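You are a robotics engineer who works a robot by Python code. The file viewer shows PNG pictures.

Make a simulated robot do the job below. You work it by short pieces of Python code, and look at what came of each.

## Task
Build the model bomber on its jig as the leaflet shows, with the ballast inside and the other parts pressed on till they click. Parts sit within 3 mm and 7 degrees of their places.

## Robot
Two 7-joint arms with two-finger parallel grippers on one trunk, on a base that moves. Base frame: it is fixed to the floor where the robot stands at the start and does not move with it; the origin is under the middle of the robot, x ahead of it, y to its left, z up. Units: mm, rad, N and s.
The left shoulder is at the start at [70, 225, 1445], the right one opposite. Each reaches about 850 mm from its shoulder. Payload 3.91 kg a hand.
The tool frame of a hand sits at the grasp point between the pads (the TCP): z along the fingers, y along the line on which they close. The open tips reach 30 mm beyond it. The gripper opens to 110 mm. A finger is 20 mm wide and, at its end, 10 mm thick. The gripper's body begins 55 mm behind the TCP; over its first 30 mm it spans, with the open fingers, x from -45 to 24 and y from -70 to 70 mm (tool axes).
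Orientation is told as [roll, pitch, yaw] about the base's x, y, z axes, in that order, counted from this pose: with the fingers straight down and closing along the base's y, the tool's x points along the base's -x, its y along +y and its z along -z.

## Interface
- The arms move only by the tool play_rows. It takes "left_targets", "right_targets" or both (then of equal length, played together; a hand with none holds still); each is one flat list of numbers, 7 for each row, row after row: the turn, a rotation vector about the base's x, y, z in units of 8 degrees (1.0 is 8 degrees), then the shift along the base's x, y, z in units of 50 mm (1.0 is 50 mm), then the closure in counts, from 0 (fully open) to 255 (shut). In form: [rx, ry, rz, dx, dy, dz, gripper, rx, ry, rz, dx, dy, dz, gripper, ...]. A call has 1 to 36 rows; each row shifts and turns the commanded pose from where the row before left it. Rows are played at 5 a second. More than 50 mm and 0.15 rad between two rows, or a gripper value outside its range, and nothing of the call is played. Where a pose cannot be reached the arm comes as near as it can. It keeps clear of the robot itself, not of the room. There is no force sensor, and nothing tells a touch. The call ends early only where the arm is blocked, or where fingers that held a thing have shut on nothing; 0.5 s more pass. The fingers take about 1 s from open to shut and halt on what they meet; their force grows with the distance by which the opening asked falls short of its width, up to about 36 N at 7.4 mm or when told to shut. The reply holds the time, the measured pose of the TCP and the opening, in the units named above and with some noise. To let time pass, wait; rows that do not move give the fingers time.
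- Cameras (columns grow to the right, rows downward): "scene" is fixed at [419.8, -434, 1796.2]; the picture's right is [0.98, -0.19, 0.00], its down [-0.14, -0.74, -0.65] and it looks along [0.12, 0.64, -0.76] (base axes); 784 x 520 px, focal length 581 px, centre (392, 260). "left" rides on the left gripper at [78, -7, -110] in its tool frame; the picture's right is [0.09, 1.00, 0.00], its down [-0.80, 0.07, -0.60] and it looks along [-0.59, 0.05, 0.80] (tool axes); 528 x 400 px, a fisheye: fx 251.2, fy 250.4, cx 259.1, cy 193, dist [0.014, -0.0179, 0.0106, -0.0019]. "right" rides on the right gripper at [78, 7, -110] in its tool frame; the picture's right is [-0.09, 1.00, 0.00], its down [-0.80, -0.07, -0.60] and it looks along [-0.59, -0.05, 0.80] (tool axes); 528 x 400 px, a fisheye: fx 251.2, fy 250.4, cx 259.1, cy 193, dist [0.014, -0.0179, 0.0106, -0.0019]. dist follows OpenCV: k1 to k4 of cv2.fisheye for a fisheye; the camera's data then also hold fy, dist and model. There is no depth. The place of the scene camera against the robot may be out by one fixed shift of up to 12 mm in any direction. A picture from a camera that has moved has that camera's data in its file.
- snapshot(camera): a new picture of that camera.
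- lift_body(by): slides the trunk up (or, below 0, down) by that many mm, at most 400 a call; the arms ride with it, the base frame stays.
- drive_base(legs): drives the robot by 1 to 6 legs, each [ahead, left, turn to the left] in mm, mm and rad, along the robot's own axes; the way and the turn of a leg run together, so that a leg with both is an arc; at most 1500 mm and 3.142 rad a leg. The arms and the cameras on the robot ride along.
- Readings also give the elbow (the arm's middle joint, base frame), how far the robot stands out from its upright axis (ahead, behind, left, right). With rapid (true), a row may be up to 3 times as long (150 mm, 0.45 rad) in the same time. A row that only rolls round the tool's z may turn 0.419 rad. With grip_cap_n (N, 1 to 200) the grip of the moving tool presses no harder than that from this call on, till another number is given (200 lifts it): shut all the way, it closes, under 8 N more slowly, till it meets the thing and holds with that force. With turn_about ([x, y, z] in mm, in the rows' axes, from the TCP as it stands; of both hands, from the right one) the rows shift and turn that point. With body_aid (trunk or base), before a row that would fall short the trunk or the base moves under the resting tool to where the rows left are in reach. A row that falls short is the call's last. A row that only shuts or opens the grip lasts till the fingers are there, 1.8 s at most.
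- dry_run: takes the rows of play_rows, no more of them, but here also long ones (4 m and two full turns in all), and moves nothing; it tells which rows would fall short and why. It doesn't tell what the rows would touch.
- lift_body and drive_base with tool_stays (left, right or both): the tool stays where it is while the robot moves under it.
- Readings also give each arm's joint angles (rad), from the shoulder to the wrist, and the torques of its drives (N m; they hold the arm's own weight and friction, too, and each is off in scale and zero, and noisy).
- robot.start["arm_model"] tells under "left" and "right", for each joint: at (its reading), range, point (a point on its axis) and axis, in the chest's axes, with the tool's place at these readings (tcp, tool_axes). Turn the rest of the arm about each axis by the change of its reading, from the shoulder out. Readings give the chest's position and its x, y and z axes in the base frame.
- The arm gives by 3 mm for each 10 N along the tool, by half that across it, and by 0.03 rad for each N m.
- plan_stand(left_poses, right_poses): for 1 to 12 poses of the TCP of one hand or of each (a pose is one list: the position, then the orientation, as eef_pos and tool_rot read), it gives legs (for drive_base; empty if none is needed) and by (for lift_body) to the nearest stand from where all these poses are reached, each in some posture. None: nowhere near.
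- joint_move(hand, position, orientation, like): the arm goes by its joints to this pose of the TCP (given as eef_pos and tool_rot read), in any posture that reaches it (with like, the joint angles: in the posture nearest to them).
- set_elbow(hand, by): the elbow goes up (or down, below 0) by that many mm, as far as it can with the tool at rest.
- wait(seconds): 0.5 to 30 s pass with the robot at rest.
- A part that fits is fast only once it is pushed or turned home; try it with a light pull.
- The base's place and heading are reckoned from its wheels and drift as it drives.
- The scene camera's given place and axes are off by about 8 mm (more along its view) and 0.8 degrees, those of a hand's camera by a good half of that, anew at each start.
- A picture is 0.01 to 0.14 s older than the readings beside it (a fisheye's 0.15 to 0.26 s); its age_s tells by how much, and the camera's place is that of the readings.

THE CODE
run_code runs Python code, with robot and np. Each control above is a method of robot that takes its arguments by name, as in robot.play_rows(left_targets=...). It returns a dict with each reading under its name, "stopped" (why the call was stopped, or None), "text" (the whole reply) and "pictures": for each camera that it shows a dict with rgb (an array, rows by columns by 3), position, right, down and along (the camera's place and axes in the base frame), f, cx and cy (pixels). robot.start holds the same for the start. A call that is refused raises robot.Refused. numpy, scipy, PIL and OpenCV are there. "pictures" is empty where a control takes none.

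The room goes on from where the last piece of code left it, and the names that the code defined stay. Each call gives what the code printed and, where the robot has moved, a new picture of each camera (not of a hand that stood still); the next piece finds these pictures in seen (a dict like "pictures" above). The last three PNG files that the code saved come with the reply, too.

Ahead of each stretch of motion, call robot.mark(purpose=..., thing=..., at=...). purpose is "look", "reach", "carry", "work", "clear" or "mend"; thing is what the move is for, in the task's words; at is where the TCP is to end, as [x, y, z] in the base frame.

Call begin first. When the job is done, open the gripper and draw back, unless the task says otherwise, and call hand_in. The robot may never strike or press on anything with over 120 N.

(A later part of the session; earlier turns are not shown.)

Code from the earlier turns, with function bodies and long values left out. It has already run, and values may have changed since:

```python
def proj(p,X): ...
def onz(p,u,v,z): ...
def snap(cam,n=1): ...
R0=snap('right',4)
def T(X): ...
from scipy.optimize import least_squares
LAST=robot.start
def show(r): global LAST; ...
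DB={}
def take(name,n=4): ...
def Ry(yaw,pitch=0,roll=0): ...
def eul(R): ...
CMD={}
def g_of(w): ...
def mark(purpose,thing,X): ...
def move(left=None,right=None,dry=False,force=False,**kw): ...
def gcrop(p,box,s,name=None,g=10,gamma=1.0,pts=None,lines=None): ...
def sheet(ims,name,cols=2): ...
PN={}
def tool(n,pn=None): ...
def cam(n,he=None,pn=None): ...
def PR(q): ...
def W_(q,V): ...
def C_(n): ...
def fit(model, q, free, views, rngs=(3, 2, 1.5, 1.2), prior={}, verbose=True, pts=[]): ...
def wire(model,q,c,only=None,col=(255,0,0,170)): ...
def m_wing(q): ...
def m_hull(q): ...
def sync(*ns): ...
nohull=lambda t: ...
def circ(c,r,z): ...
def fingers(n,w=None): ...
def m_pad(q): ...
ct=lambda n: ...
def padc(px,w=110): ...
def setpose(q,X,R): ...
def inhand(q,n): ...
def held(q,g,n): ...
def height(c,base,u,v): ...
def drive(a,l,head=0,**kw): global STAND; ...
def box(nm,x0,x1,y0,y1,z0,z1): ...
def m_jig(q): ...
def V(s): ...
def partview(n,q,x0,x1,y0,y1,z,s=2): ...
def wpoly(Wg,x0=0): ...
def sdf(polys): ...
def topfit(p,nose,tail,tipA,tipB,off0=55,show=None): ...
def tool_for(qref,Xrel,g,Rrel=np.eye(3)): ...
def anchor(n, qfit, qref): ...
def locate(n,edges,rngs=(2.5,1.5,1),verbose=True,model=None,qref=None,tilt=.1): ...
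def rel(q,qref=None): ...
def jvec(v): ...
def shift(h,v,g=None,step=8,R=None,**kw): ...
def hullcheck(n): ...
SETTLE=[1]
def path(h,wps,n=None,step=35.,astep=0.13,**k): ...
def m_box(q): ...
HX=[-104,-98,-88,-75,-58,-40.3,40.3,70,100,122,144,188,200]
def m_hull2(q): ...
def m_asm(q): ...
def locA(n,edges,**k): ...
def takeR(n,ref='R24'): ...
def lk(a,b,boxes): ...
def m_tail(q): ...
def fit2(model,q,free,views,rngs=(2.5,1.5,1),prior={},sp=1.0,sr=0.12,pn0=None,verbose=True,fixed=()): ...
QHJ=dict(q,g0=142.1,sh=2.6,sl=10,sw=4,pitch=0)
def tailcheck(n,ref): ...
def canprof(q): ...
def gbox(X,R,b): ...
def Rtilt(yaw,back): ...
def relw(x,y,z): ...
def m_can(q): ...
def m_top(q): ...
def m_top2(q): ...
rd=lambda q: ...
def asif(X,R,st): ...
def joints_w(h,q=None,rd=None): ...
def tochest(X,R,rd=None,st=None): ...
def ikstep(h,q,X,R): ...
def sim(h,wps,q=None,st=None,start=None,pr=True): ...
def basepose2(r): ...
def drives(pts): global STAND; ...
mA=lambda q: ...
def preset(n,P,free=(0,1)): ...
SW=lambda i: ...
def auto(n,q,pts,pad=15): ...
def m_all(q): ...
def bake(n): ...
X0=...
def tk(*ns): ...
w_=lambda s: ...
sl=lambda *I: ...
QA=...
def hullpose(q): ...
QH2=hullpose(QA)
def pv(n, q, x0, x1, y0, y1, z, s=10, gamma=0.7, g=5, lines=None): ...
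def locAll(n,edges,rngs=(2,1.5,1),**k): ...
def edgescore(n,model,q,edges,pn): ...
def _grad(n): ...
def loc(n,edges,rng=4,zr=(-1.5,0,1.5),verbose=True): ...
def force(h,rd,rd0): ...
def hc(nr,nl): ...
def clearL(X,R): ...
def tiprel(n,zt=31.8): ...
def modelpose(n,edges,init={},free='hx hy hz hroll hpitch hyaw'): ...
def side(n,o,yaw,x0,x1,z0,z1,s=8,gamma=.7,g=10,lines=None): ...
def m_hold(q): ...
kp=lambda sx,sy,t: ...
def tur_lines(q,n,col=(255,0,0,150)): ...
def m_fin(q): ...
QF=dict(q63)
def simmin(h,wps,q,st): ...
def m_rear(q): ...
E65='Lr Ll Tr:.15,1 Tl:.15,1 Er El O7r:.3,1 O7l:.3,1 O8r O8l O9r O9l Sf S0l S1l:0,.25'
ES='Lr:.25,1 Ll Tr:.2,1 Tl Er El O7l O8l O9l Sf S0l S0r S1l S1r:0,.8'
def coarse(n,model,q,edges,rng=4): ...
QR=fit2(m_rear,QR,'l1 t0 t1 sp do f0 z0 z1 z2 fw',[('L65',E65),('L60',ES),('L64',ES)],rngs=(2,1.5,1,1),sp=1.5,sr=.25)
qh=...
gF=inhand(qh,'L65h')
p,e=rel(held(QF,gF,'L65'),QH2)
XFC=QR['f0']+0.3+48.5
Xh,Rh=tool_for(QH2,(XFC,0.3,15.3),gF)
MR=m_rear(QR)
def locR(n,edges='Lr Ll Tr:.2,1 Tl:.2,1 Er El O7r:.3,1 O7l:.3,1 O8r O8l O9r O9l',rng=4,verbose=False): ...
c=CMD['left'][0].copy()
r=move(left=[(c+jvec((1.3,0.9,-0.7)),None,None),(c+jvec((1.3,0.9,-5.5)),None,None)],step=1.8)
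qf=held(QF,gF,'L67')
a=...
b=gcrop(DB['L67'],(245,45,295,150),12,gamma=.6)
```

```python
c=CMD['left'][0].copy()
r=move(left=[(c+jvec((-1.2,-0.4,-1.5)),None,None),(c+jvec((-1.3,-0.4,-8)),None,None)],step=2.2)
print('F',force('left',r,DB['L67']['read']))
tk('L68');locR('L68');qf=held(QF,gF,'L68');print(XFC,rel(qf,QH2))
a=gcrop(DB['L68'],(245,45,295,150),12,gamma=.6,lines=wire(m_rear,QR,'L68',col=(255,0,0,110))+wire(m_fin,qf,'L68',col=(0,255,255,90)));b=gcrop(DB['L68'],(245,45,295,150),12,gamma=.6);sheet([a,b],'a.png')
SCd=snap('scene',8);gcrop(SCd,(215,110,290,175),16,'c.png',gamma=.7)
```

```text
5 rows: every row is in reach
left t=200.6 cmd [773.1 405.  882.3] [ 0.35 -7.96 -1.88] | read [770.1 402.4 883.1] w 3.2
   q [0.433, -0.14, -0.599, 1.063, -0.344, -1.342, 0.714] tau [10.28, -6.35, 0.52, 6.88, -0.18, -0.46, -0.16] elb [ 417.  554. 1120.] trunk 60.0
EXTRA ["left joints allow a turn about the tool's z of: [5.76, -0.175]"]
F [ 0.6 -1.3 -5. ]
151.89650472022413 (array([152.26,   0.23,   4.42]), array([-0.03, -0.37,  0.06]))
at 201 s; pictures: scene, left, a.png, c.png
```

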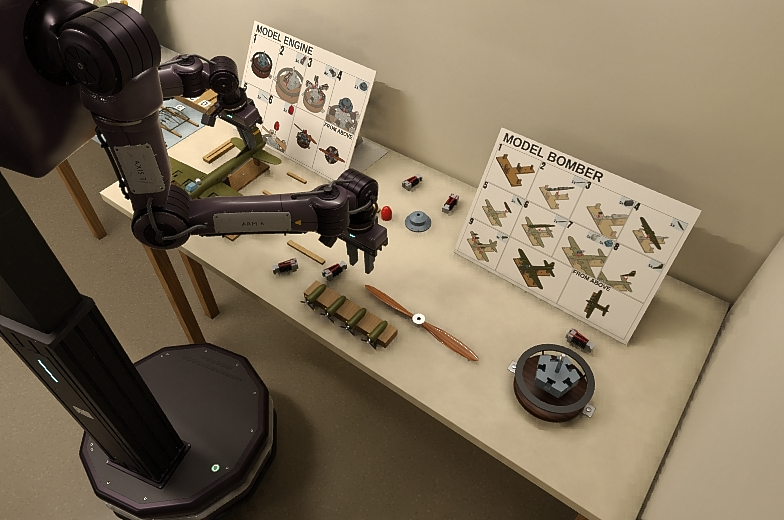

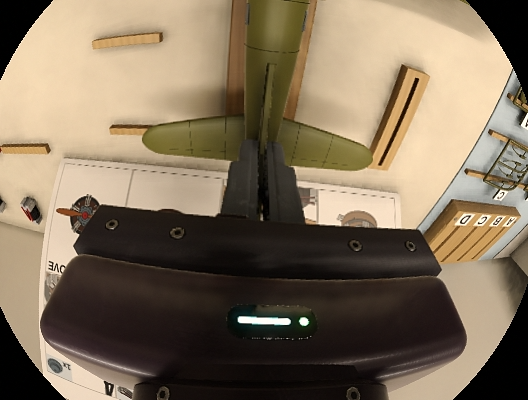

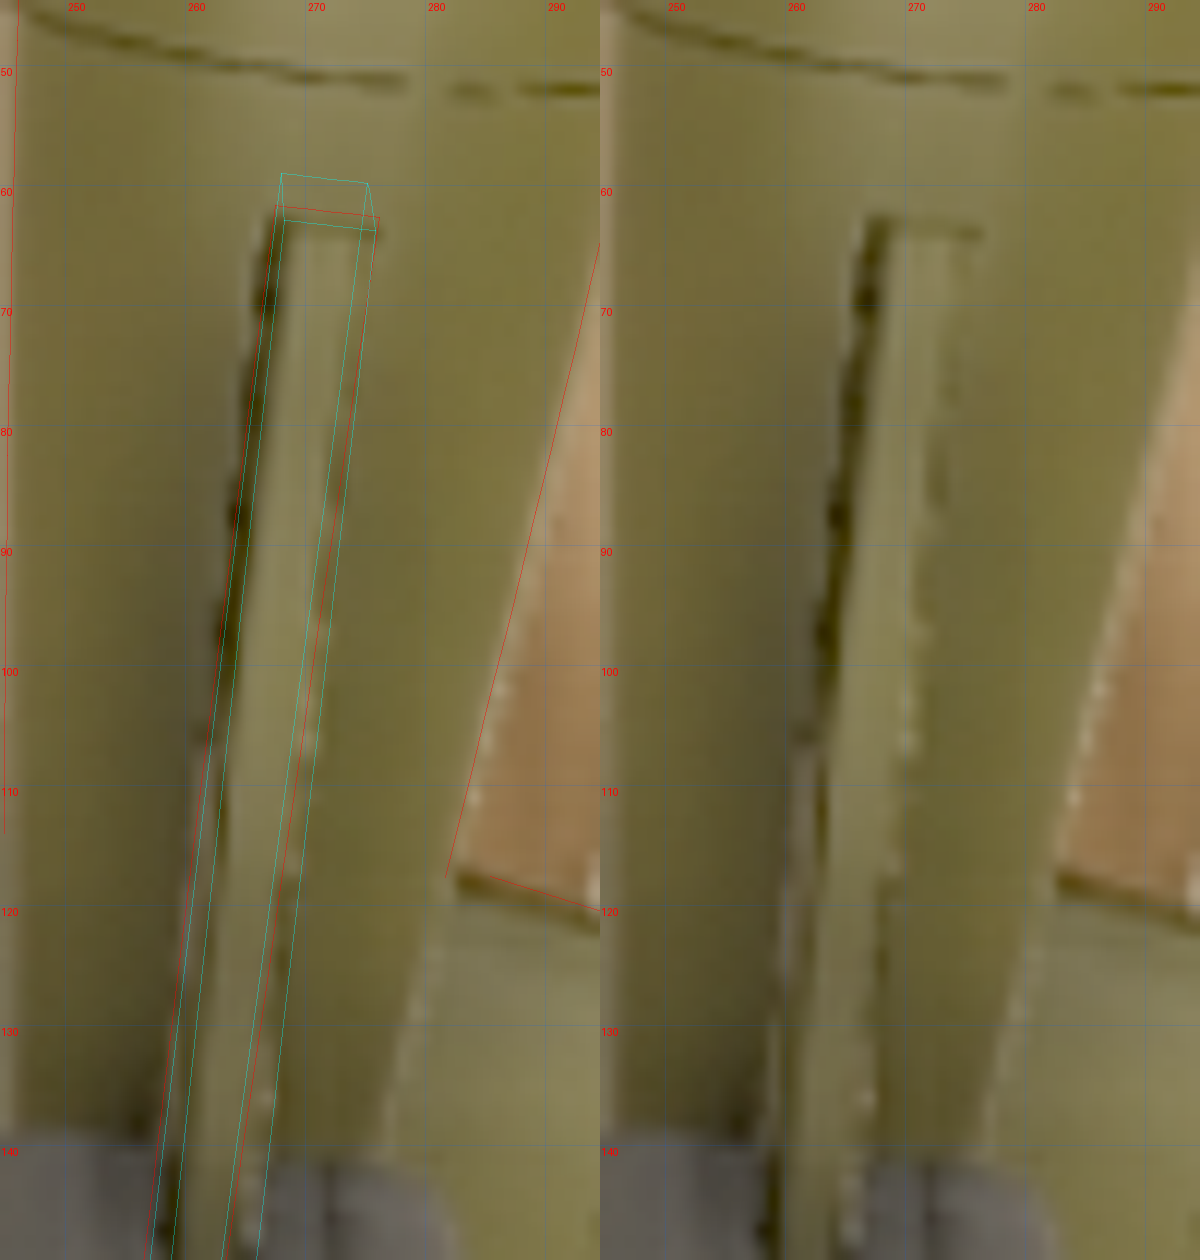

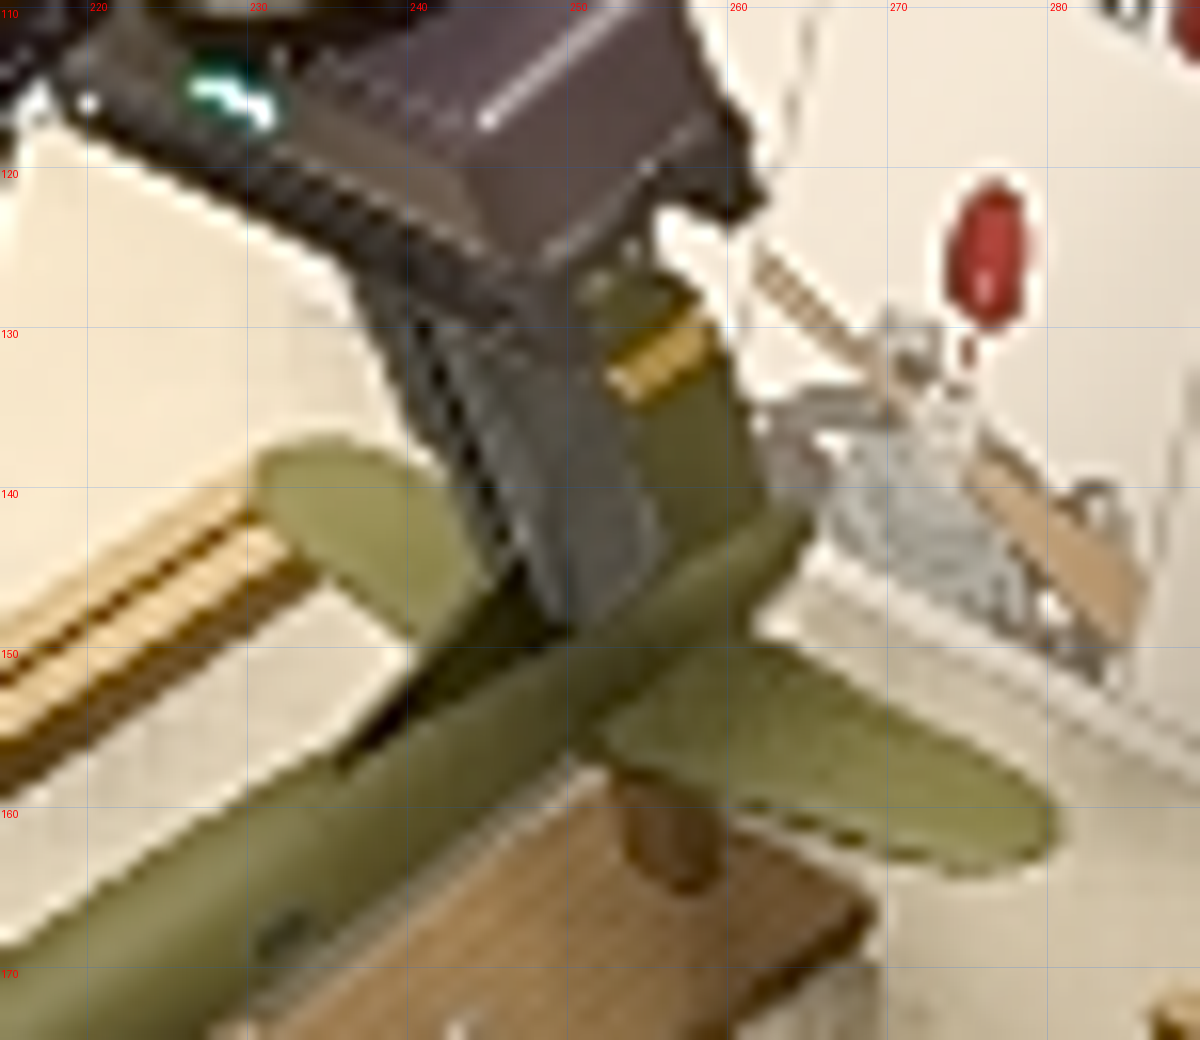

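```python
mark('work','fin',CMD['left'][0])
SETTLE[0]=3
r=shift('left',(-0.3,0,-11),step=3)
print('F',force('left',r,DB['L67']['read']))
tk('L69');locR('L69');qf=held(QF,gF,'L69');print(XFC,rel(qf,QH2))
BF=dict(nose=(262,57,280,75),line=(250,42,292,57),tr=(138,120,170,156),tl=(340,135,368,172),hold=(395,58,432,90),strip=(88,28,165,54));lk('L68','L69',BF)
a=gcrop(DB['L68'],(245,45,295,150),12,gamma=.6);b=gcrop(DB['L69'],(245,45,295,150),12,gamma=.6);sheet([a,b],'a.png')
SCe=snap('scene',8);gcrop(SCe,(215,110,290,175),16,'c.png',gamma=.7)
```

```text
5 rows: every row is in reach
left t=202.6 cmd [772.8 405.  871.3] [ 0.35 -7.96 -1.88] | read [771.2 402.5 883.3] w 3.2
   q [0.456, -0.152, -0.599, 1.019, -0.339, -1.335, 0.707] tau [2.72, -2.14, -0.39, 1.21, -0.23, 0.37, -0.08] elb [ 423.  547. 1126.] trunk 60.0
EXTRA ["left joints allow a turn about the tool's z of: [5.76, 0.0]"]
F [  4.2  -2.5 -24.3]
151.89650472022413 (array([152.99,   0.26,   3.52]), array([ 0.07, -0.14,  0.15]))
nose [ 0.19 -0.37] | line [ 0.07 -1.15] | tr [-0.61  0.16] | tl [0.82 0.2 ] | hold [ 0.68 -0.48] | strip [-0.43 -0.03] |
at 203 s; pictures: scene, a.png, c.png
```

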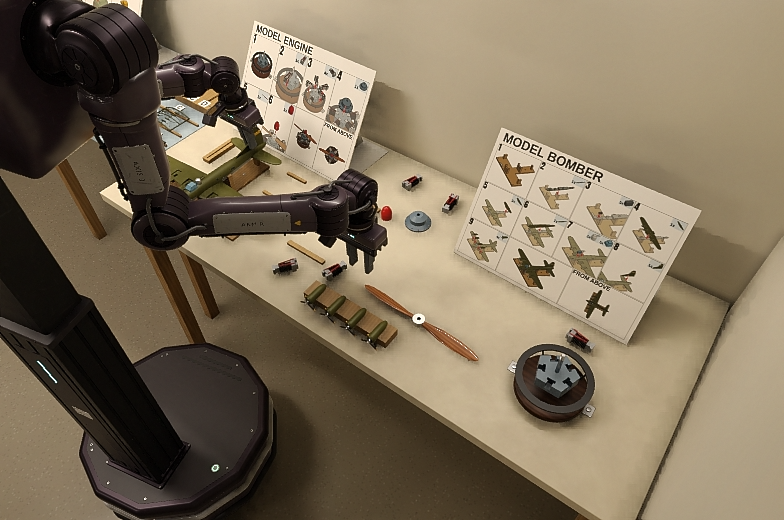

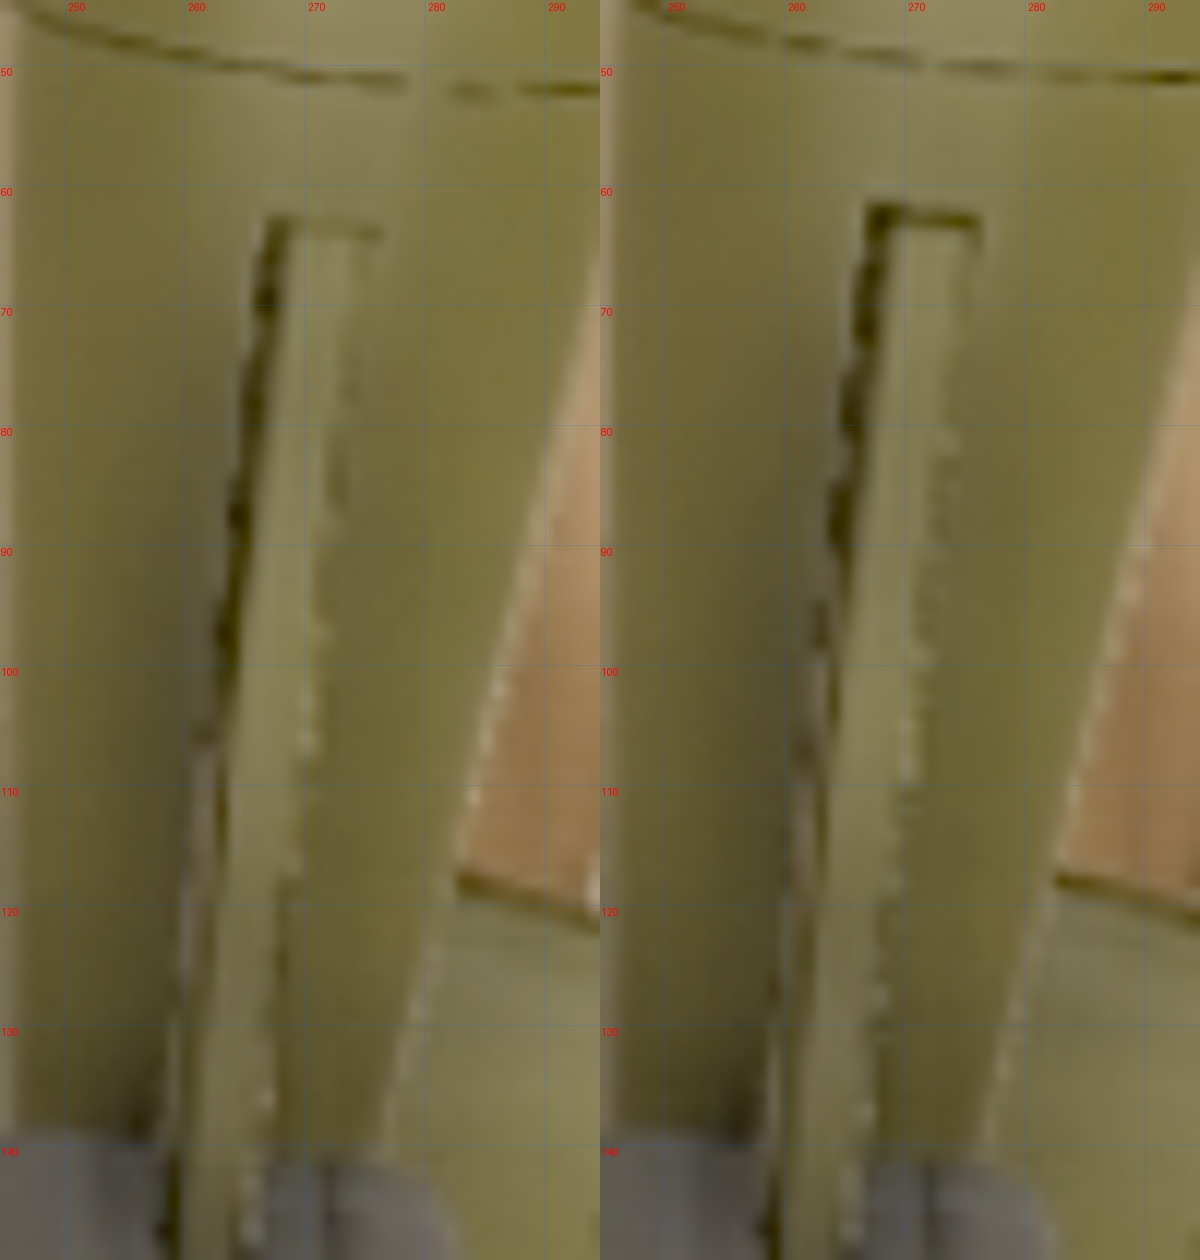

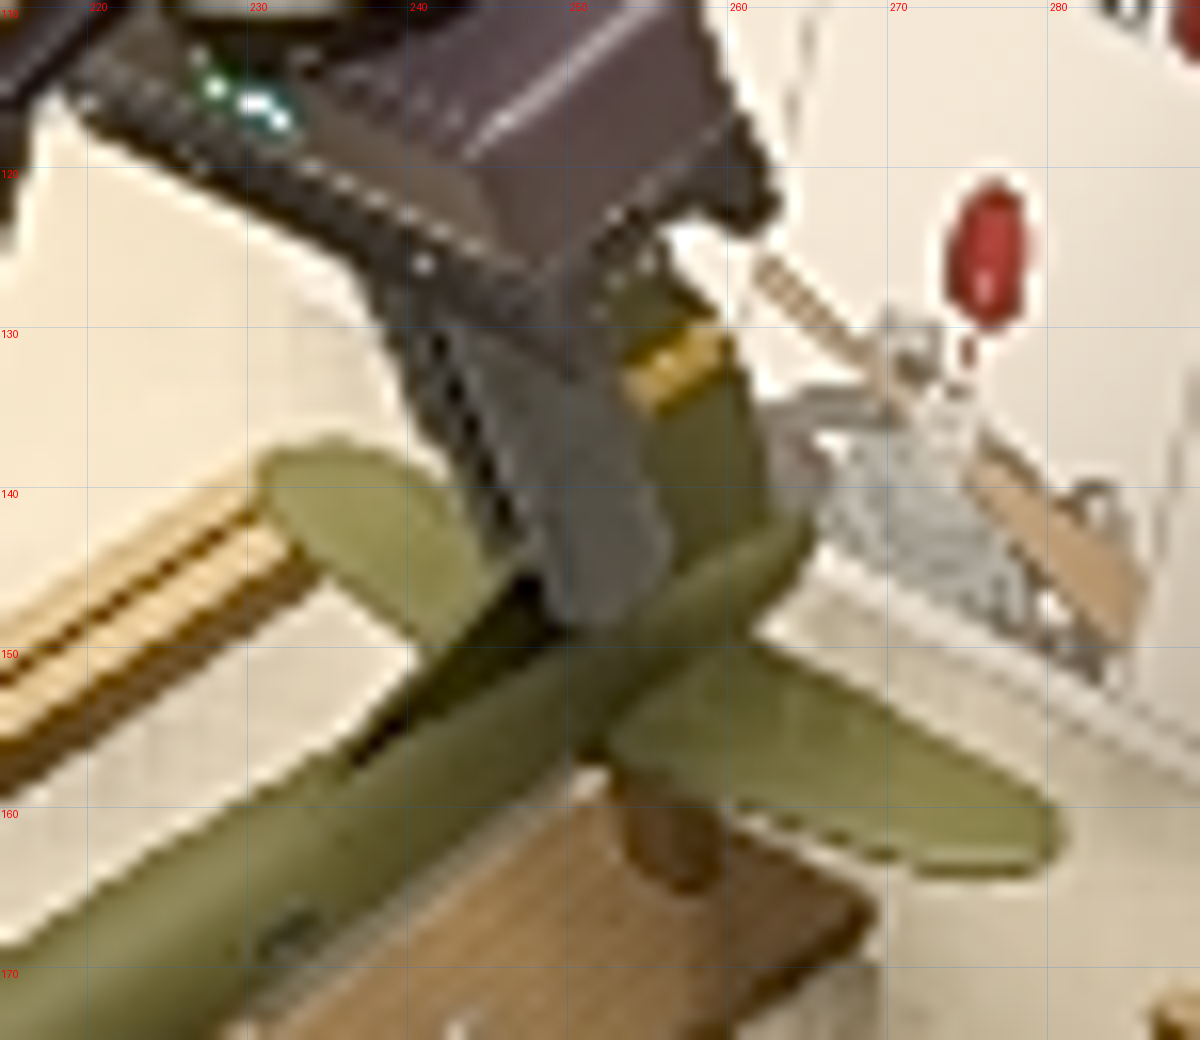

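```python
import inspect
mark('work','fin',CMD['left'][0]+[0,0,16])
SETTLE[0]=2
r=shift('left',[0,0,16],step=6)
show(r) if False else None
tk('L70');locR('L70');lk('L69','L70',BF)
print(force('left',r,DB['L68']['read']))
for n in ['L67','L68','L69','L70']:
    try: print(n,tool(n)[0].round(1))
    except Exception as e: print(n,e)
```

```text
4 rows: every row is in reach
left t=203.9 cmd [772.8 405.  887.3] [ 0.35 -7.96 -1.88] | read [769.8 402.1 886.8] w 3.2
   q [0.428, -0.133, -0.609, 1.079, -0.339, -1.344, 0.714] tau [11.61, -7.59, 0.77, 8.01, -0.23, -0.92, -0.11] elb [ 415.  554. 1123.] trunk 60.0
EXTRA ["left joints allow a turn about the tool's z of: [5.76, 0.0]"]
nose [-0.04 -0.23] | line [-0.02 -0.08] | tr [-0.08 -0.71] | tl [-0.23 -0.  ] | hold [-1.19 -1.09] | strip [ 0.8  -0.98] | 
[-2.1  0.2  4.9]
L67 [773.7 404.6 890. ]
L68 [773.1 404.5 884.9]
L69 [774.1 404.4 884. ]
L70 [773.4 404.6 884. ]
at 204 s; pictures: scene, left
```

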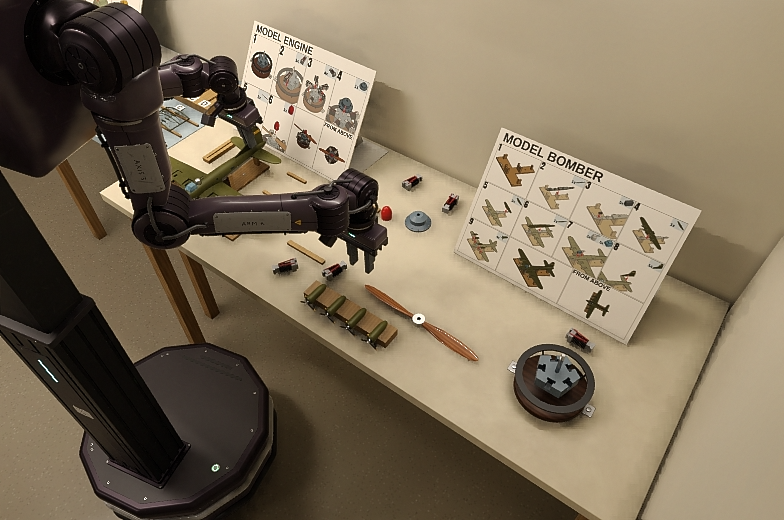

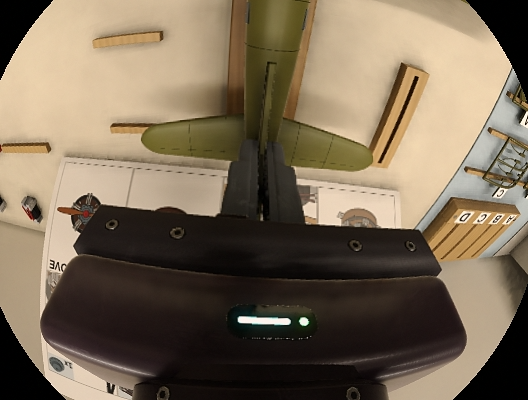

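```python
for n in ['L66','L67','L68','L69','L70']:
    rd=DB[n]['read'];print(n,T(rd['left_eef_pos']).round(1),force('left',rd,DB['L67']['read']))
lk('L68','L69',BF);lk('L68','L70',BF)
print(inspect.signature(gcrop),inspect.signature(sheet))
```

```text
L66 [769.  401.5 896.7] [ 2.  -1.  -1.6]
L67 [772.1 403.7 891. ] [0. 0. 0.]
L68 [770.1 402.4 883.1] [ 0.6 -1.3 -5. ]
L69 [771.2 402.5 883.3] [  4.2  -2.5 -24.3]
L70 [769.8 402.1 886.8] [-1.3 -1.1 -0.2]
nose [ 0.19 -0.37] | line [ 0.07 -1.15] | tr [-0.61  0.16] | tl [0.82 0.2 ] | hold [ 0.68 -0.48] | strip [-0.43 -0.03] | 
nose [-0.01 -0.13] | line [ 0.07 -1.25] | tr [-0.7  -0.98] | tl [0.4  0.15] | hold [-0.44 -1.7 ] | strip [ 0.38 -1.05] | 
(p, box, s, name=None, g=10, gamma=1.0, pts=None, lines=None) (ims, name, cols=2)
at 204 s; pictures: none, as the robot has not moved
```

```python
from PIL import Image
im=Image.fromarray(seen['scene']['rgb']).crop((80,0,340,260)).resize((1040,1040),Image.LANCZOS);im.save('/tmp/a.png')
```

```text
at 204 s; pictures: a.png
```

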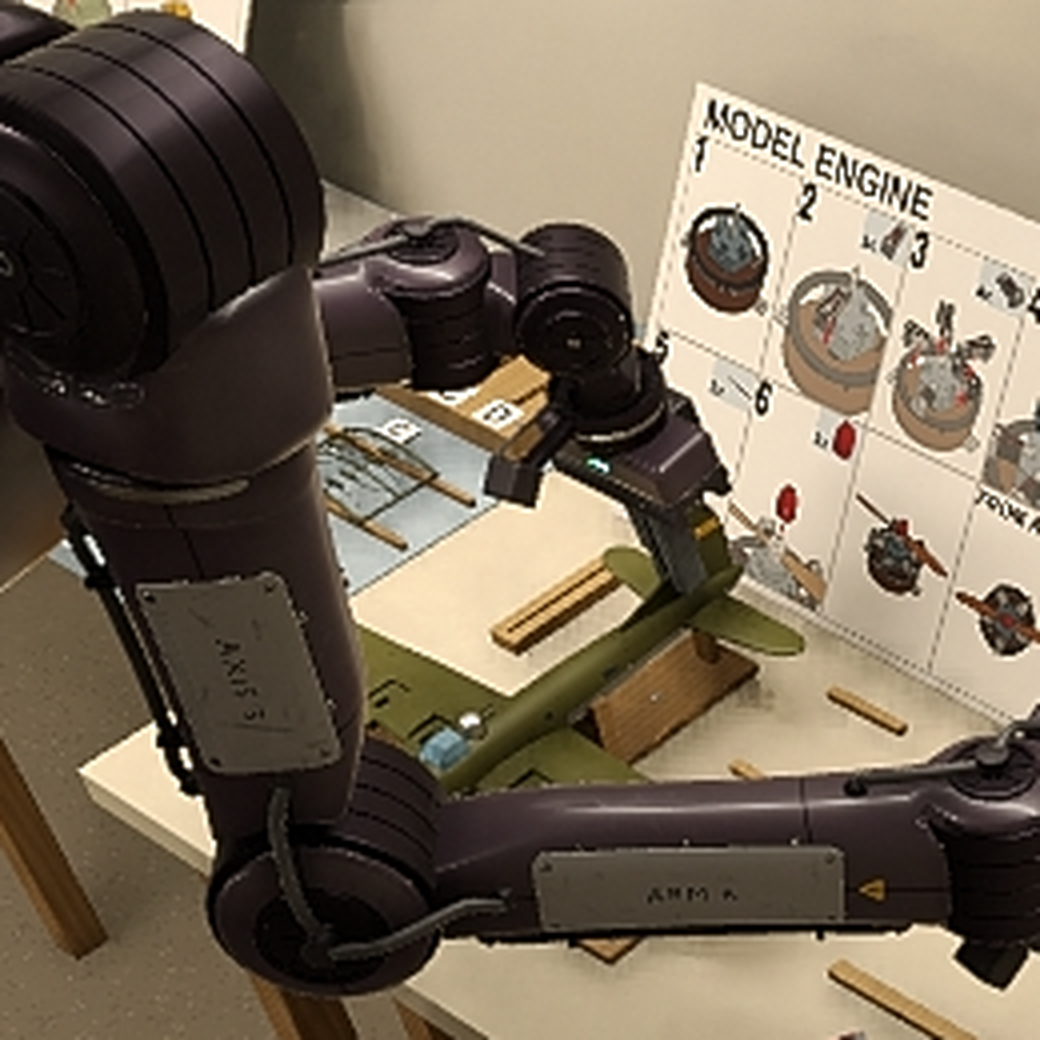

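```python
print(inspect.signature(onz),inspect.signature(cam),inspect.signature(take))
p=seen['scene']
for uv in [(140,14),(170,100),(205,104),(160,47),(95,135)]:
    print(uv,[onz(p,uv,z).round(0) for z in (779,850,950)])
print(LAST['left_joint angles'])
X0=CMD['left'][0];R0=CMD['left'][1]
sim('left',[(X0+[-8,0,60],R0),(np.array([720,500,960.]),Rtilt(0,4)),(np.array([680,680,950.]),Ry(0))])
print(eul(Rtilt(0,4)),eul(R0))
```

```text
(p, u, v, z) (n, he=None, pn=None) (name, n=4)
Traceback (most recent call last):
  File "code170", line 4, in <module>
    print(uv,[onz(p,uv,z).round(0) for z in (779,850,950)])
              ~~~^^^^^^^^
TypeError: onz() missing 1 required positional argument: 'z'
at 204 s; pictures: none, as the robot has not moved
```

```python
for uv in [(140,14),(170,100),(205,104),(160,47),(95,135)]:
    print(uv,[onz(p,*uv,z).round(0) for z in (779,850,950)])
print(LAST['left_joint angles'])
X0=CMD['left'][0];R0=CMD['left'][1]
sim('left',[(X0+[-8,0,60],R0),(np.array([720,500,960.]),Rtilt(0,4)),(np.array([680,680,950.]),Ry(0))])
print(eul(Rtilt(0,4)),eul(R0))
```

```text
(140, 14) [array([ -99., 1770.,  779.]), array([ -63., 1616.,  850.]), array([ -12., 1399.,  950.])]
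(170, 100) [array([  41., 1188.,  779.]), array([  67., 1075.,  850.]), array([104., 915., 950.])]
(205, 104) [array([ 146., 1147.,  779.]), array([ 165., 1036.,  850.]), array([192., 881., 950.])]
(160, 47) [array([ -11., 1515.,  779.]), array([  19., 1379.,  850.]), array([  61., 1188.,  950.])]
(95, 135) [array([-159., 1050.,  779.]), array([-118.,  946.,  850.]), array([-61., 800., 950.])]
[0.428, -0.133, -0.609, 1.079, -0.339, -1.344, 0.714]
[765. 405. 947.] [ 0.39 -0.17 -0.5   1.26 -0.41 -1.55  0.68] err 0.000 elbow(rel) [ 195.  165. -264.] j5(rel) [ 442.   21. -253.]
[720. 500. 960.] [ 0.21 -0.13 -0.23  1.53 -0.52 -1.72  0.54] err 0.000 elbow(rel) [ 149.  181. -285.] j5(rel) [ 423.  112. -248.]
[680. 680. 950.] [ 0.2  -0.08  0.24  1.57 -0.64 -1.79  0.18] err 0.000 elbow(rel) [ 146.  204. -289.] j5(rel) [ 422.  271. -258.]
[ 0. -4.  0.] [ 0.354 -7.965 -1.883]
at 204 s; pictures: none, as the robot has not moved
```

```python
for uv in [(140,14),(170,100),(205,104),(160,47),(95,135)]:
    print(uv,[T(onz(p,*uv,z)).round(0) for z in (779,850,950)])
sim('left',[(X0+[-8,0,55],R0),(np.array([740,500,945.]),Rtilt(2,10)),(np.array([690,680,940.]),Rtilt(8,12))])
print(g_of(24))
```

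```text
(140, 14) [array([1137., 1360.,  779.]), array([1058., 1223.,  850.]), array([ 947., 1030.,  950.])]
(170, 100) [array([841., 840., 779.]), array([783., 739., 850.]), array([702., 597., 950.])]
(205, 104) [array([890., 738., 779.]), array([828., 644., 850.]), array([742., 512., 950.])]
(160, 47) [array([1027., 1114.,  779.]), array([956., 994., 850.]), array([856., 825., 950.])]
(95, 135) [array([601., 875., 779.]), array([560., 772., 850.]), array([502., 626., 950.])]
[765. 405. 942.] [ 0.39 -0.16 -0.51  1.24 -0.41 -1.53  0.69] err 0.000 elbow(rel) [ 196.  166. -264.] j5(rel) [ 442.   21. -256.]
[740. 500. 945.] [ 0.24 -0.05 -0.32  1.49 -0.48 -1.56  0.62] err 0.000 elbow(rel) [ 155.  204. -286.] j5(rel) [ 425.  113. -260.]
[690. 680. 940.] [ 0.09 -0.01  0.18  1.65 -0.64 -1.53  0.38] err 0.000 elbow(rel) [ 114.  224. -296.] j5(rel) [ 394.  276. -268.]
199.36363636363637
at 204 s; pictures: none, as the robot has not moved
```

```python
mark('clear','fin',[690,680,945])
SETTLE[0]=0
X1=X0+[0,0,-4.5]
r=move(left=[(X1,R0,255)],step=5)
r=robot.play_rows(left_targets=[0,0,0,0,0,0,g_of(26)]);CMD['left'][2]=g_of(26);LAST=r;print(r['left_gripper_width'])
tk('L71')
r=move(left=[(X1+[-9,0,66],R0,None),(np.array([740,500,952.]),Rtilt(2,10),None),(np.array([690,680,945.]),Rtilt(8,12),None)],step=30)
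tk('L72')
```

```text
1 rows: every row is in reach
left t=204.6 cmd [772.8 405.  882.8] [ 0.35 -7.96 -1.88] | read [770.8 402.8 884.3] w 3.2
   q [0.435, -0.14, -0.604, 1.061, -0.339, -1.342, 0.71] tau [9.73, -6.86, 0.26, 6.84, -0.33, -0.8, -0.11] elb [ 419.  554. 1122.] trunk 60.0
EXTRA ["left joints allow a turn about the tool's z of: [5.76, -0.175]"]
26.1
13 rows: every row is in reach
left t=208.4 cmd [690. 680. 945.] [  0. -12.   8.] | read [686.8 676.7 945.4] w 26.1
   q [0.094, -0.014, 0.199, 1.663, -0.805, -1.527, 0.541] tau [9.04, 0.88, -0.63, 8.78, 0.06, 0.01, -0.07] elb [ 318.  586. 1087.] trunk 60.0
EXTRA ["left joints allow a turn about the tool's z of: [4.189, -4.363]"]
at 208 s; pictures: scene, left
```

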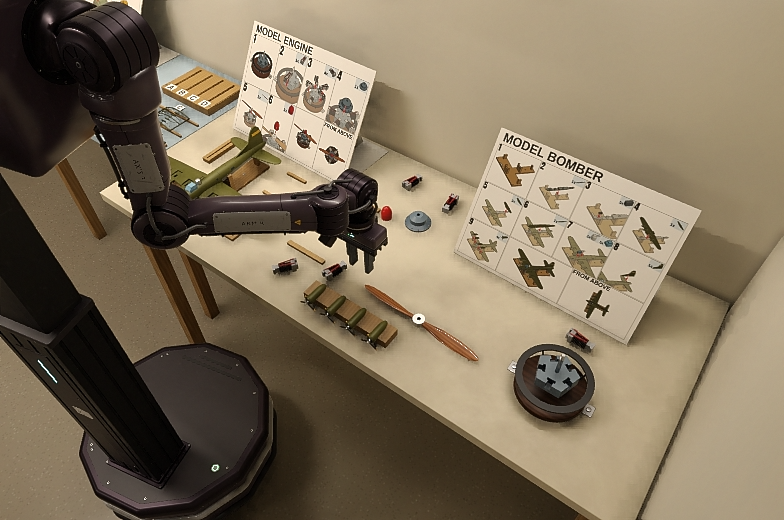

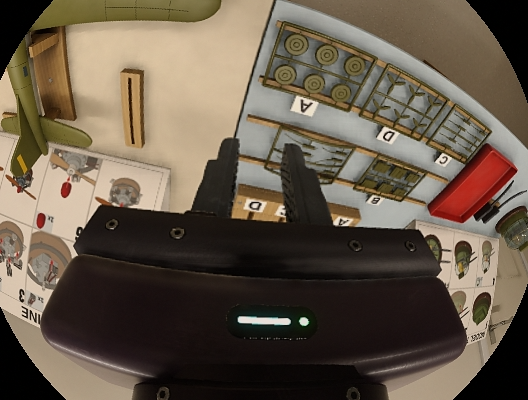

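```python
mark('reach','engine',[528,-11,831])
r=robot.lift_body(by=25);LAST=r
for h in CMD: CMD[h][0]=CMD[h][0]+[0,0,25]
print(r['text'][:600])
r=drives([(146,385,None)]);LAST=r
print(CMD)
take('R62',6);take('L73',6)
```

```text
time: 209.4
left_eef_pos: [39.4, 962.4, 969.3]
left_tool_rot: [-0.005, -0.217, 0.909]
left_gripper_width: 26.1
left_joint angles: [0.096, -0.012, 0.202, 1.662, -0.833, -1.529, 0.565]
left_joint torques: [9.52, 0.14, -0.45, 9.02, 0.08, 0.04, -0.14]
left_elbow: [-166.8, 643.7, 1112.4]
right_eef_pos: [505.7, 381.3, 884.4]
right_tool_rot: [-0.002, 0.002, 0.76]
right_gripper_width: 31.0
right_joint angles: [-0.096, -0.082, 0.998, 1.653, -0.723, -1.517, -0.063]
right_joint torques: [3.14, 5.32, 1.33, 10.43, 0.05, -0.15, -0.02]
right_elbow: [166.6, 338.4, 1108.8]
trunk travel left (down, up): [-905.0
[250.506 336.628   0.   ] [[-91.13177003510394, 70.40081914030553, 0.0]]
t 211.2 stopped None
left [579.82  726.447 969.8  ] [ -0.172 -12.204   9.039] w 26.1 q [0.101, -0.014, 0.202, 1.658, -0.833, -1.536, 0.564] tau [9.65, 1.0, -1.13, 8.49, 0.15, 0.18, -0.09] elb [ 212.459  633.465 1111.2  ]
right [523.178 -18.727 883.1  ] [-0.115  0.115  0.445] w 31.0 q [-0.096, -0.082, 0.998, 1.653, -0.723, -1.517, -0.063] tau [3.19, 6.28, 0.91, 9.68, 0.2, -0.06, 0.07] elb [ 246.465  184.201 1109.9  ]
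base [145.896 381.44 ] 12.935272363794507 chest z 1409.1 [532.0, 265.0, 333.0, 538.0]
[143.139 384.779   0.   ]
[]
{'left': [array([582.214, 728.686, 970.   ]), array([[-0.968, -0.14 ,  0.206],
       [-0.137,  0.99 ,  0.029],
       [-0.208,  0.   , -0.978]]), 194.72727272727275], 'right': [array([526.119, -12.883, 881.   ]), array([[-1.   ,  0.016,  0.   ],
       [ 0.016,  1.   ,  0.   ],
       [ 0.   ,  0.   , -1.   ]]), 180.8181818181818]}
at 211 s; pictures: scene, right, left
```

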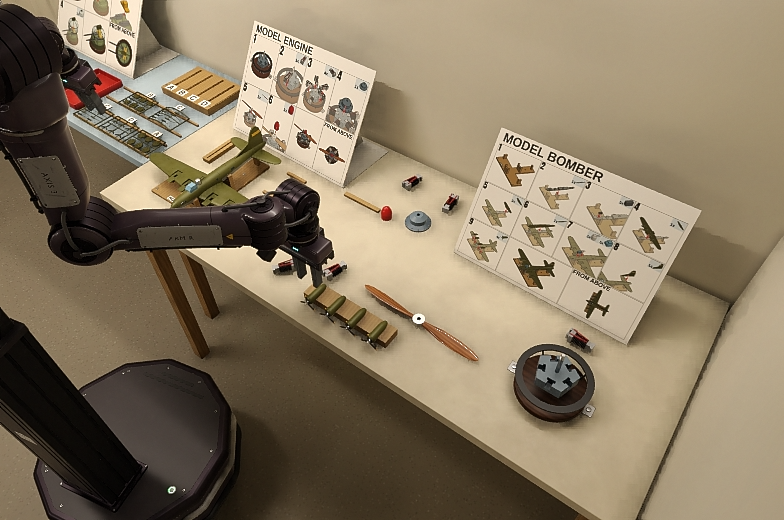

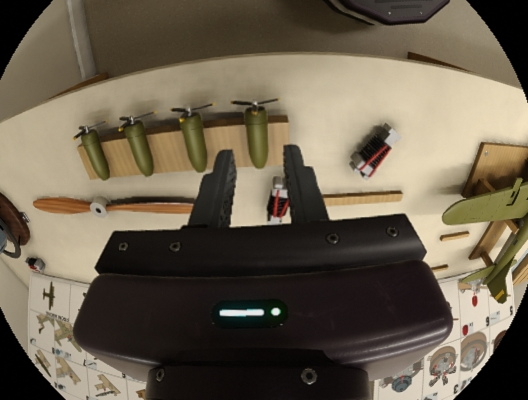

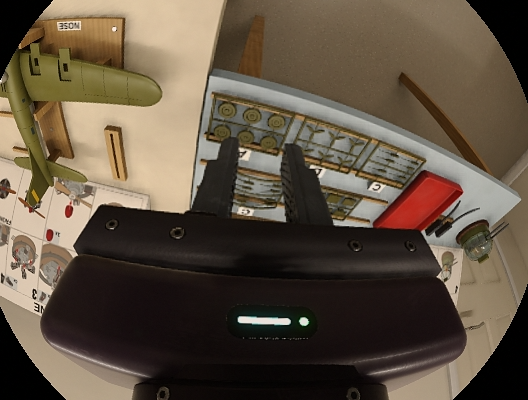

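```python
gcrop(DB['R62'],(160,85,320,190),7,'/tmp/a.png',gamma=.7)
gcrop(DB['R62'],(60,100,190,190),8,'/tmp/b.png',gamma=.7)
print(QA); print(QH2)
```

```text
{'X': np.float64(677.3146886944714), 'Y': np.float64(407.9857768332762), 'Z': np.float64(785.9701465865079), 'roll': 0, 'pitch': 0, 'yaw': np.float64(-1.2807179846330168), 'hx': np.float64(-60.1575810882501), 'hy': np.float64(0.1902962863886267), 'hz': np.float64(48.22211911779403), 'hroll': np.float64(0.3513935485239956), 'hpitch': np.float64(0.13616753082376762), 'hyaw': np.float64(-0.4182382413183273), 'wyaw': np.float64(0.10391530122484899), 'w_dz': np.float64(0.21102356718441764), 'w_x1': np.float64(-22.08095369239603), 'w_y1': np.float64(43.98955909091419), 'w_x2': np.float64(-15.129416185444018), 'w_y2': np.float64(93.91485550997764), 'w_el': np.float64(10.465958377167475), 'w_ew': np.float64(6.501441227521332), 'w_ez': np.float64(-6.80035848955037), 'w_tf': np.float64(24.370865515466846), 'w_tb': 17, 'w_tw': np.float64(15.197891587615029)}
{'X': 617.176388995176, 'Y': 409.5206007136353, 'Z': 834.1922657043019, 'roll': np.float64(0.3513935485239955), 'pitch': np.float64(0.13616753082377567), 'yaw': np.float64(-1.698956225951344), 'p0': -76.3, 'p1': -53.65, 'pw': np.float64(10.648755797511633), 'pd': 7, 'xf': np.float64(-40.3), 'xr': np.float64(40.3), 'wf': np.float64(33.450669731502046), 'wr': np.float64(32.92611500995698), 'fw': np.float64(27.102263750812394), 'd': 10, 'tl': np.float64(13.926195287758516), 'tw': np.float64(6.64960272373966), 'th': np.float64(6.160182545418459), 'ul': np.float64(16.413758492407474), 'uw': np.float64(8.025460291509397), 'mx': np.float64(87.44436479806843), 'ml': np.float64(10.31894603103094), 'mw': np.float64(4.055112912018253), 'mh': np.float64(6.1318435696923), 'sx': np.float64(164.1133194476384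), 'sl': 10, 'sw': 4, 'sh': 2.6, 'g0': 142.1, 'gw0': 24.4, 'g1': np.float64(186.25896247947648), 'gw1': 17, 'o0': 2.4, 'o1': np.float64(8.24475967234337), 'o2': np.float64(12.163374597093949), 'o3': np.float64(14.759275070545918), 'o4': np.float64(16.265412131202496), 'o5': np.float64(16.72351770030116), 'o6': np.float64(17.05924352940401), 'o7': np.float64(16.457823056753657), 'o8': np.float64(15.27173199027566), 'o9': np.float64(14.00433311880953), 'o10': np.float64(12.595660151123667), 'o11': np.float64(9.042698581501991), 'o12': np.float64(7.915370866571387), 'kt': np.float64(6.954379233763924), 'gd': np.float64(3.536819105877213)}
at 211 s; pictures: a.png, b.png
```

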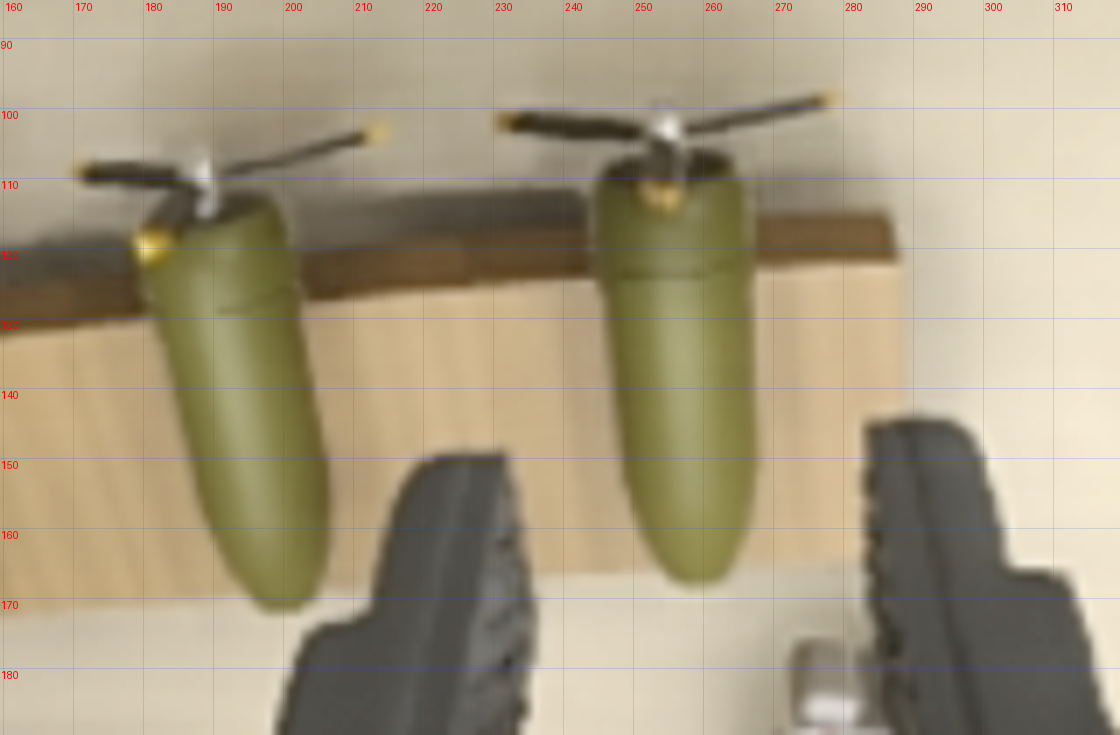

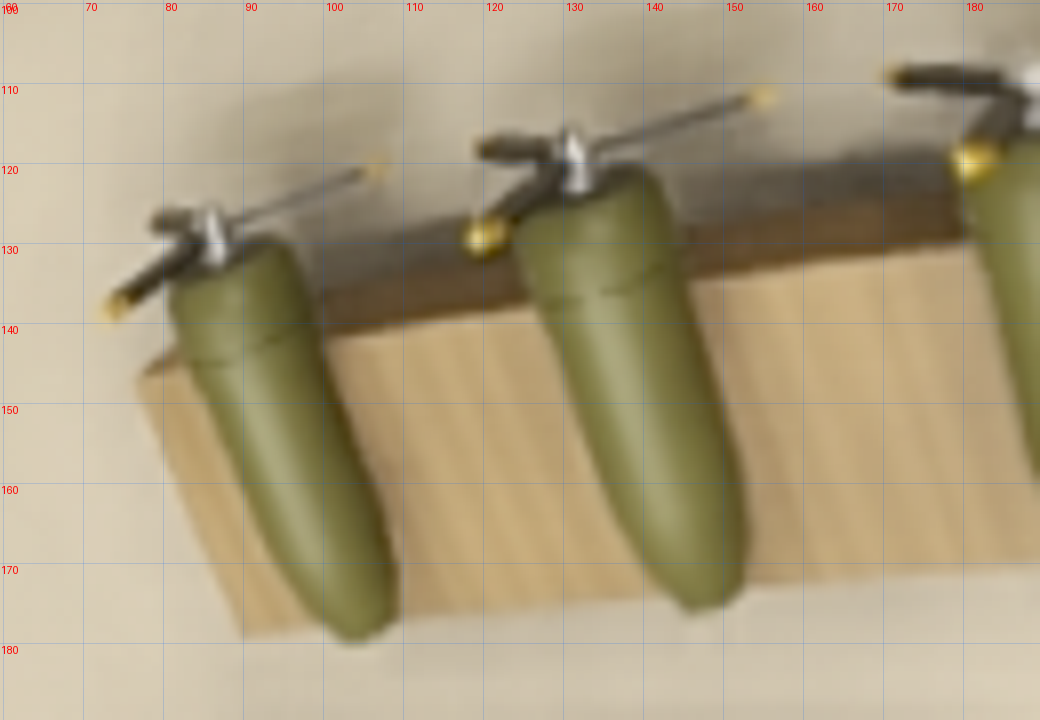

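```python
bake('R62');bake('L73')
print(tool('R62')[0],eul(tool('R62')[1]),tool('R61')[0],eul(tool('R61')[1]))
def ycen(n,u,v,r=4):
    a=DB[n]['rgb'].astype(float)
    for _ in range(3):
        u0,v0=int(round(u)),int(round(v));w=a[v0-r:v0+r+1,u0-r:u0+r+1];s=(w[...,0]-w[...,2])+1.5*(w[...,0]-w[...,1])
        bg=np.median(np.r_[s[0],s[-1],s[:,0],s[:,-1]]);s=np.clip(s-bg-.4*(s.max()-bg),0,None);vv,uu=np.mgrid[v0-r:v0+r+1,u0-r:u0+r+1]
        u,v=(s*uu).sum()/s.sum(),(s*vv).sum()/s.sum()
    return u,v
P62=[[(254,112.5),(231.5,101.5),(278,98.5)],[(181,119.5),(171,109),(213.5,103.5)],[(120,129),(120,118),(154.5,111.5)],[(74,138),(79,127),(106.5,120.5)]]
C62=[[ycen('R62',*p_) for p_ in e] for e in P62];print(np.round(C62,1).tolist())
gcrop(DB['R61'],(100,0,400,110),5,'/tmp/a.png',gamma=.7)
```

```text
[524.311 -13.838 884.087] [-0.163  0.098 -0.056] [629.268 -63.63  858.347] [-0.074  0.12  -0.129]
[[[254.6, 112.7], [231.1, 101.7], [278.4, 98.7]], [[181.3, 119.7], [170.4, 108.6], [213.5, 103.5]], [[120.3, 128.9], [119.2, 116.9], [154.9, 111.4]], [[73.6, 138.4], [72.8, 126.9], [106.7, 120.3]]]
at 211 s; pictures: a.png
```

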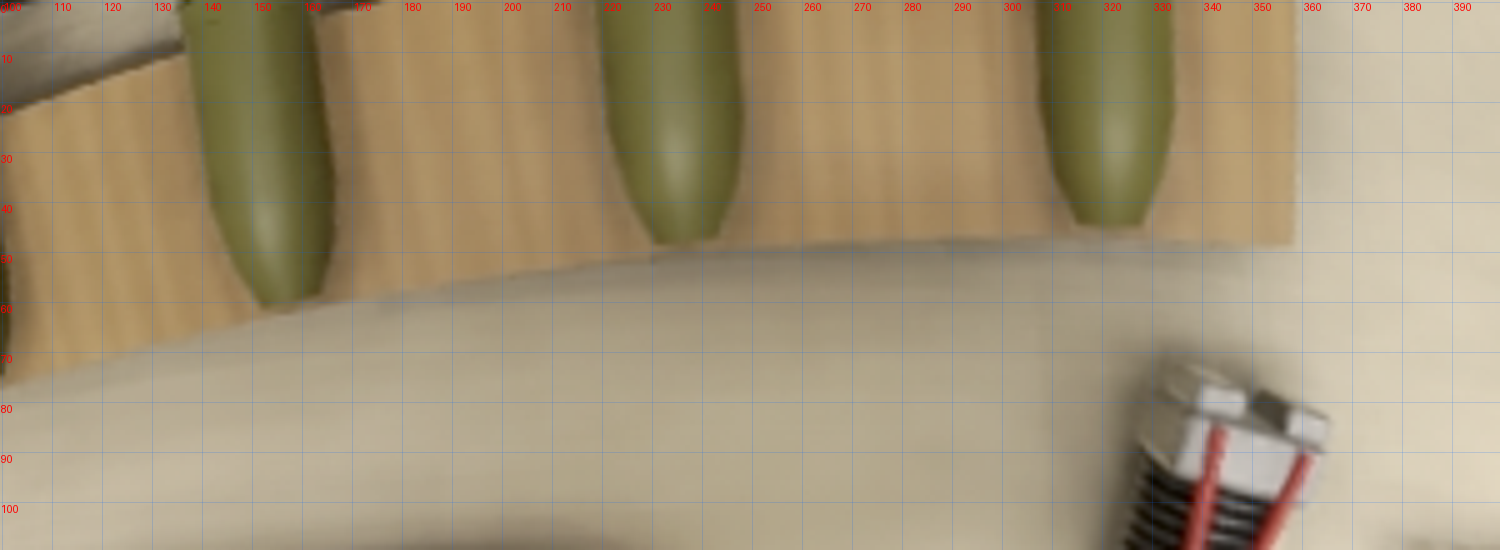

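```python
C62[3][1]=None
def tips(q): return np.array([[0,0,q['pr']],[0,-q['pr']*.866,-q['pr']/2],[0,q['pr']*.866,-q['pr']/2]])
c=cam('R62')
def f(x,pitch=0):
    q=dict(X=x[0],Y=x[1],Z=x[2],yaw=x[3],roll=x[5],pitch=pitch,pr=x[4]);r=[]
    for i in range(4):
        uv=proj(c,W_(q,tips(q)+[0,-55*i,0]))
        for k in range(3):
            if C62[i][k] is not None: r+=list(uv[k]-C62[i][k])
    return np.r_[r,x[5]/1.]
s=least_squares(f,[496,-11,804,-1,21,0]);print(s.x.round(2),s.fun.round(1))
for nm,uv in dict(fl_top=(287.5,122),fl_bot=(286,115),fr_top=(76.3,146.5),br_top=(89.8,179.2)).items(): print(nm,[onz(c,*uv,z).round(1) for z in(779,781,795,797)])
```

```text
[501.73 -15.68 801.31  -1.41  22.82  -0.34] [-0.4 -0.1  0.5  0.1 -0.2  0.1 -0.2 -0.2  0.4  0.2  0.3  0.  -0.4 -0.2  0.2  0.8  0.4 -0.2 -0.5 -0.2  0.1 -0.1 -0.3]
fl_top [array([528.3,  11.8, 779. ]), array([527.5,  11.7, 781. ]), array([522.2,  10.5, 795. ]), array([521.4,  10.4, 797. ])]
fl_bot [array([521.3,  10.7, 779. ]), array([520.6,  10.6, 781. ]), array([515.6,   9.5, 795. ]), array([514.9,   9.4, 797. ])]
fr_top [array([ 522.8, -227.1,  779. ]), array([ 522.1, -225.1,  781. ]), array([ 517.1, -211. ,  795. ]), array([ 516.3, -209. ,  797. ])]
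br_top [array([ 569. , -228.8,  779. ]), array([ 567.9, -226.8,  781. ]), array([ 559.9, -212.6,  795. ]), array([ 558.8, -210.6,  797. ])]
at 211 s; pictures: none, as the robot has not moved
```

```python
QE=dict(X=501.73,Y=-15.68,Z=801.31,yaw=-1.41,roll=0,pitch=0,pr=22.8,r0=9.5,r1=9.,r2=8.6,dz=0.,dy=0.,bz=-5.,b0=20.,b1=62.,bl=27.,br=27.,bh=16.)
def sil(q,n,x,r,off=(0,0,0)):
    X,R=PR(q);C=R.T@(CAMS[n]-X)-np.array(off,float);d=np.hypot(C[1],C[2]);a0=np.arctan2(C[2],C[1]);da=np.arccos(r/d)
    return [np.array([x,r*np.cos(a0+s*da),r*np.sin(a0+s*da)])+off for s in(1,-1)]   # right(-y), left(+y)
CAMS={'R62':cam('R62')['position']}
def m_row(q,n='R62'):
    M={}
    for i in range(4):
        off=(0,-55*i+q['dy'],q['dz']);S=[sil(q,n,x,r,off) for x,r in((11,q['r0']),(17,q['r0']),(21,q['r1']),(42,q['r2']))]
        for k,s_ in enumerate('rl'): M['c%d%s'%(i,s_)]=(S[0][k],S[1][k]);M['b%d%s'%(i,s_)]=(S[2][k],S[3][k])
    ys=[(12,q['bl']),(-43,-12),(-98,-72),(-153,-130)]
    for i,(a,b) in enumerate(ys):
        M['F%d'%i]=([q['b0'],a,q['bz']],[q['b0'],b,q['bz']]);M['K%d'%i]=([q['b1'],a,q['bz']],[q['b1'],b,q['bz']]);M['G%d'%i]=([q['b0'],a,q['bz']-q['bh']],[q['b0'],b,q['bz']-q['bh']])
    M['SL']=([q['b0'],q['bl'],q['bz']],[q['b0']+18,q['bl'],q['bz']]);M['SR']=([q['b0'],-165-q['br'],q['bz']],[q['b1'],-165-q['br'],q['bz']])
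    return M
E=' '.join('%s%d%s'%(a,i,b) for a in 'cb' for i in range(4) for b in 'rl')+' F0 F1 F2 F3 K2 K3 G0 SL SR'
gcrop(DB['R62'],(60,85,300,190),6,'/tmp/a.png',gamma=.7,g=0,lines=wire(m_row,QE,cam('R62')))
Q2=fit2(m_row,QE,'r0 r1 r2 dz dy b0 b1 bl br bh yaw',[('R62',E)],rngs=(2,1.5,1),fixed=('R62',))
gcrop(DB['R62'],(60,85,300,190),6,'/tmp/b.png',gamma=.7,g=0,lines=wire(m_row,Q2,cam('R62')))
```

```text
r0=9.71(0.07) r1=8.85(0.13) r2=8.62(0.13) dz=0.65(0.18) dy=-0.14(0.08) b0=19.31(0.11) b1=61.88(0.21) bl=27.87(0.16) br=29.27(0.29) bh=20.08(0.63) yaw=-1.25(0.08)
  rms 0.20 off: [('R62', 'c0r', -0.53), ('R62', 'c3l', -0.79)]
at 211 s; pictures: a.png, b.png
```

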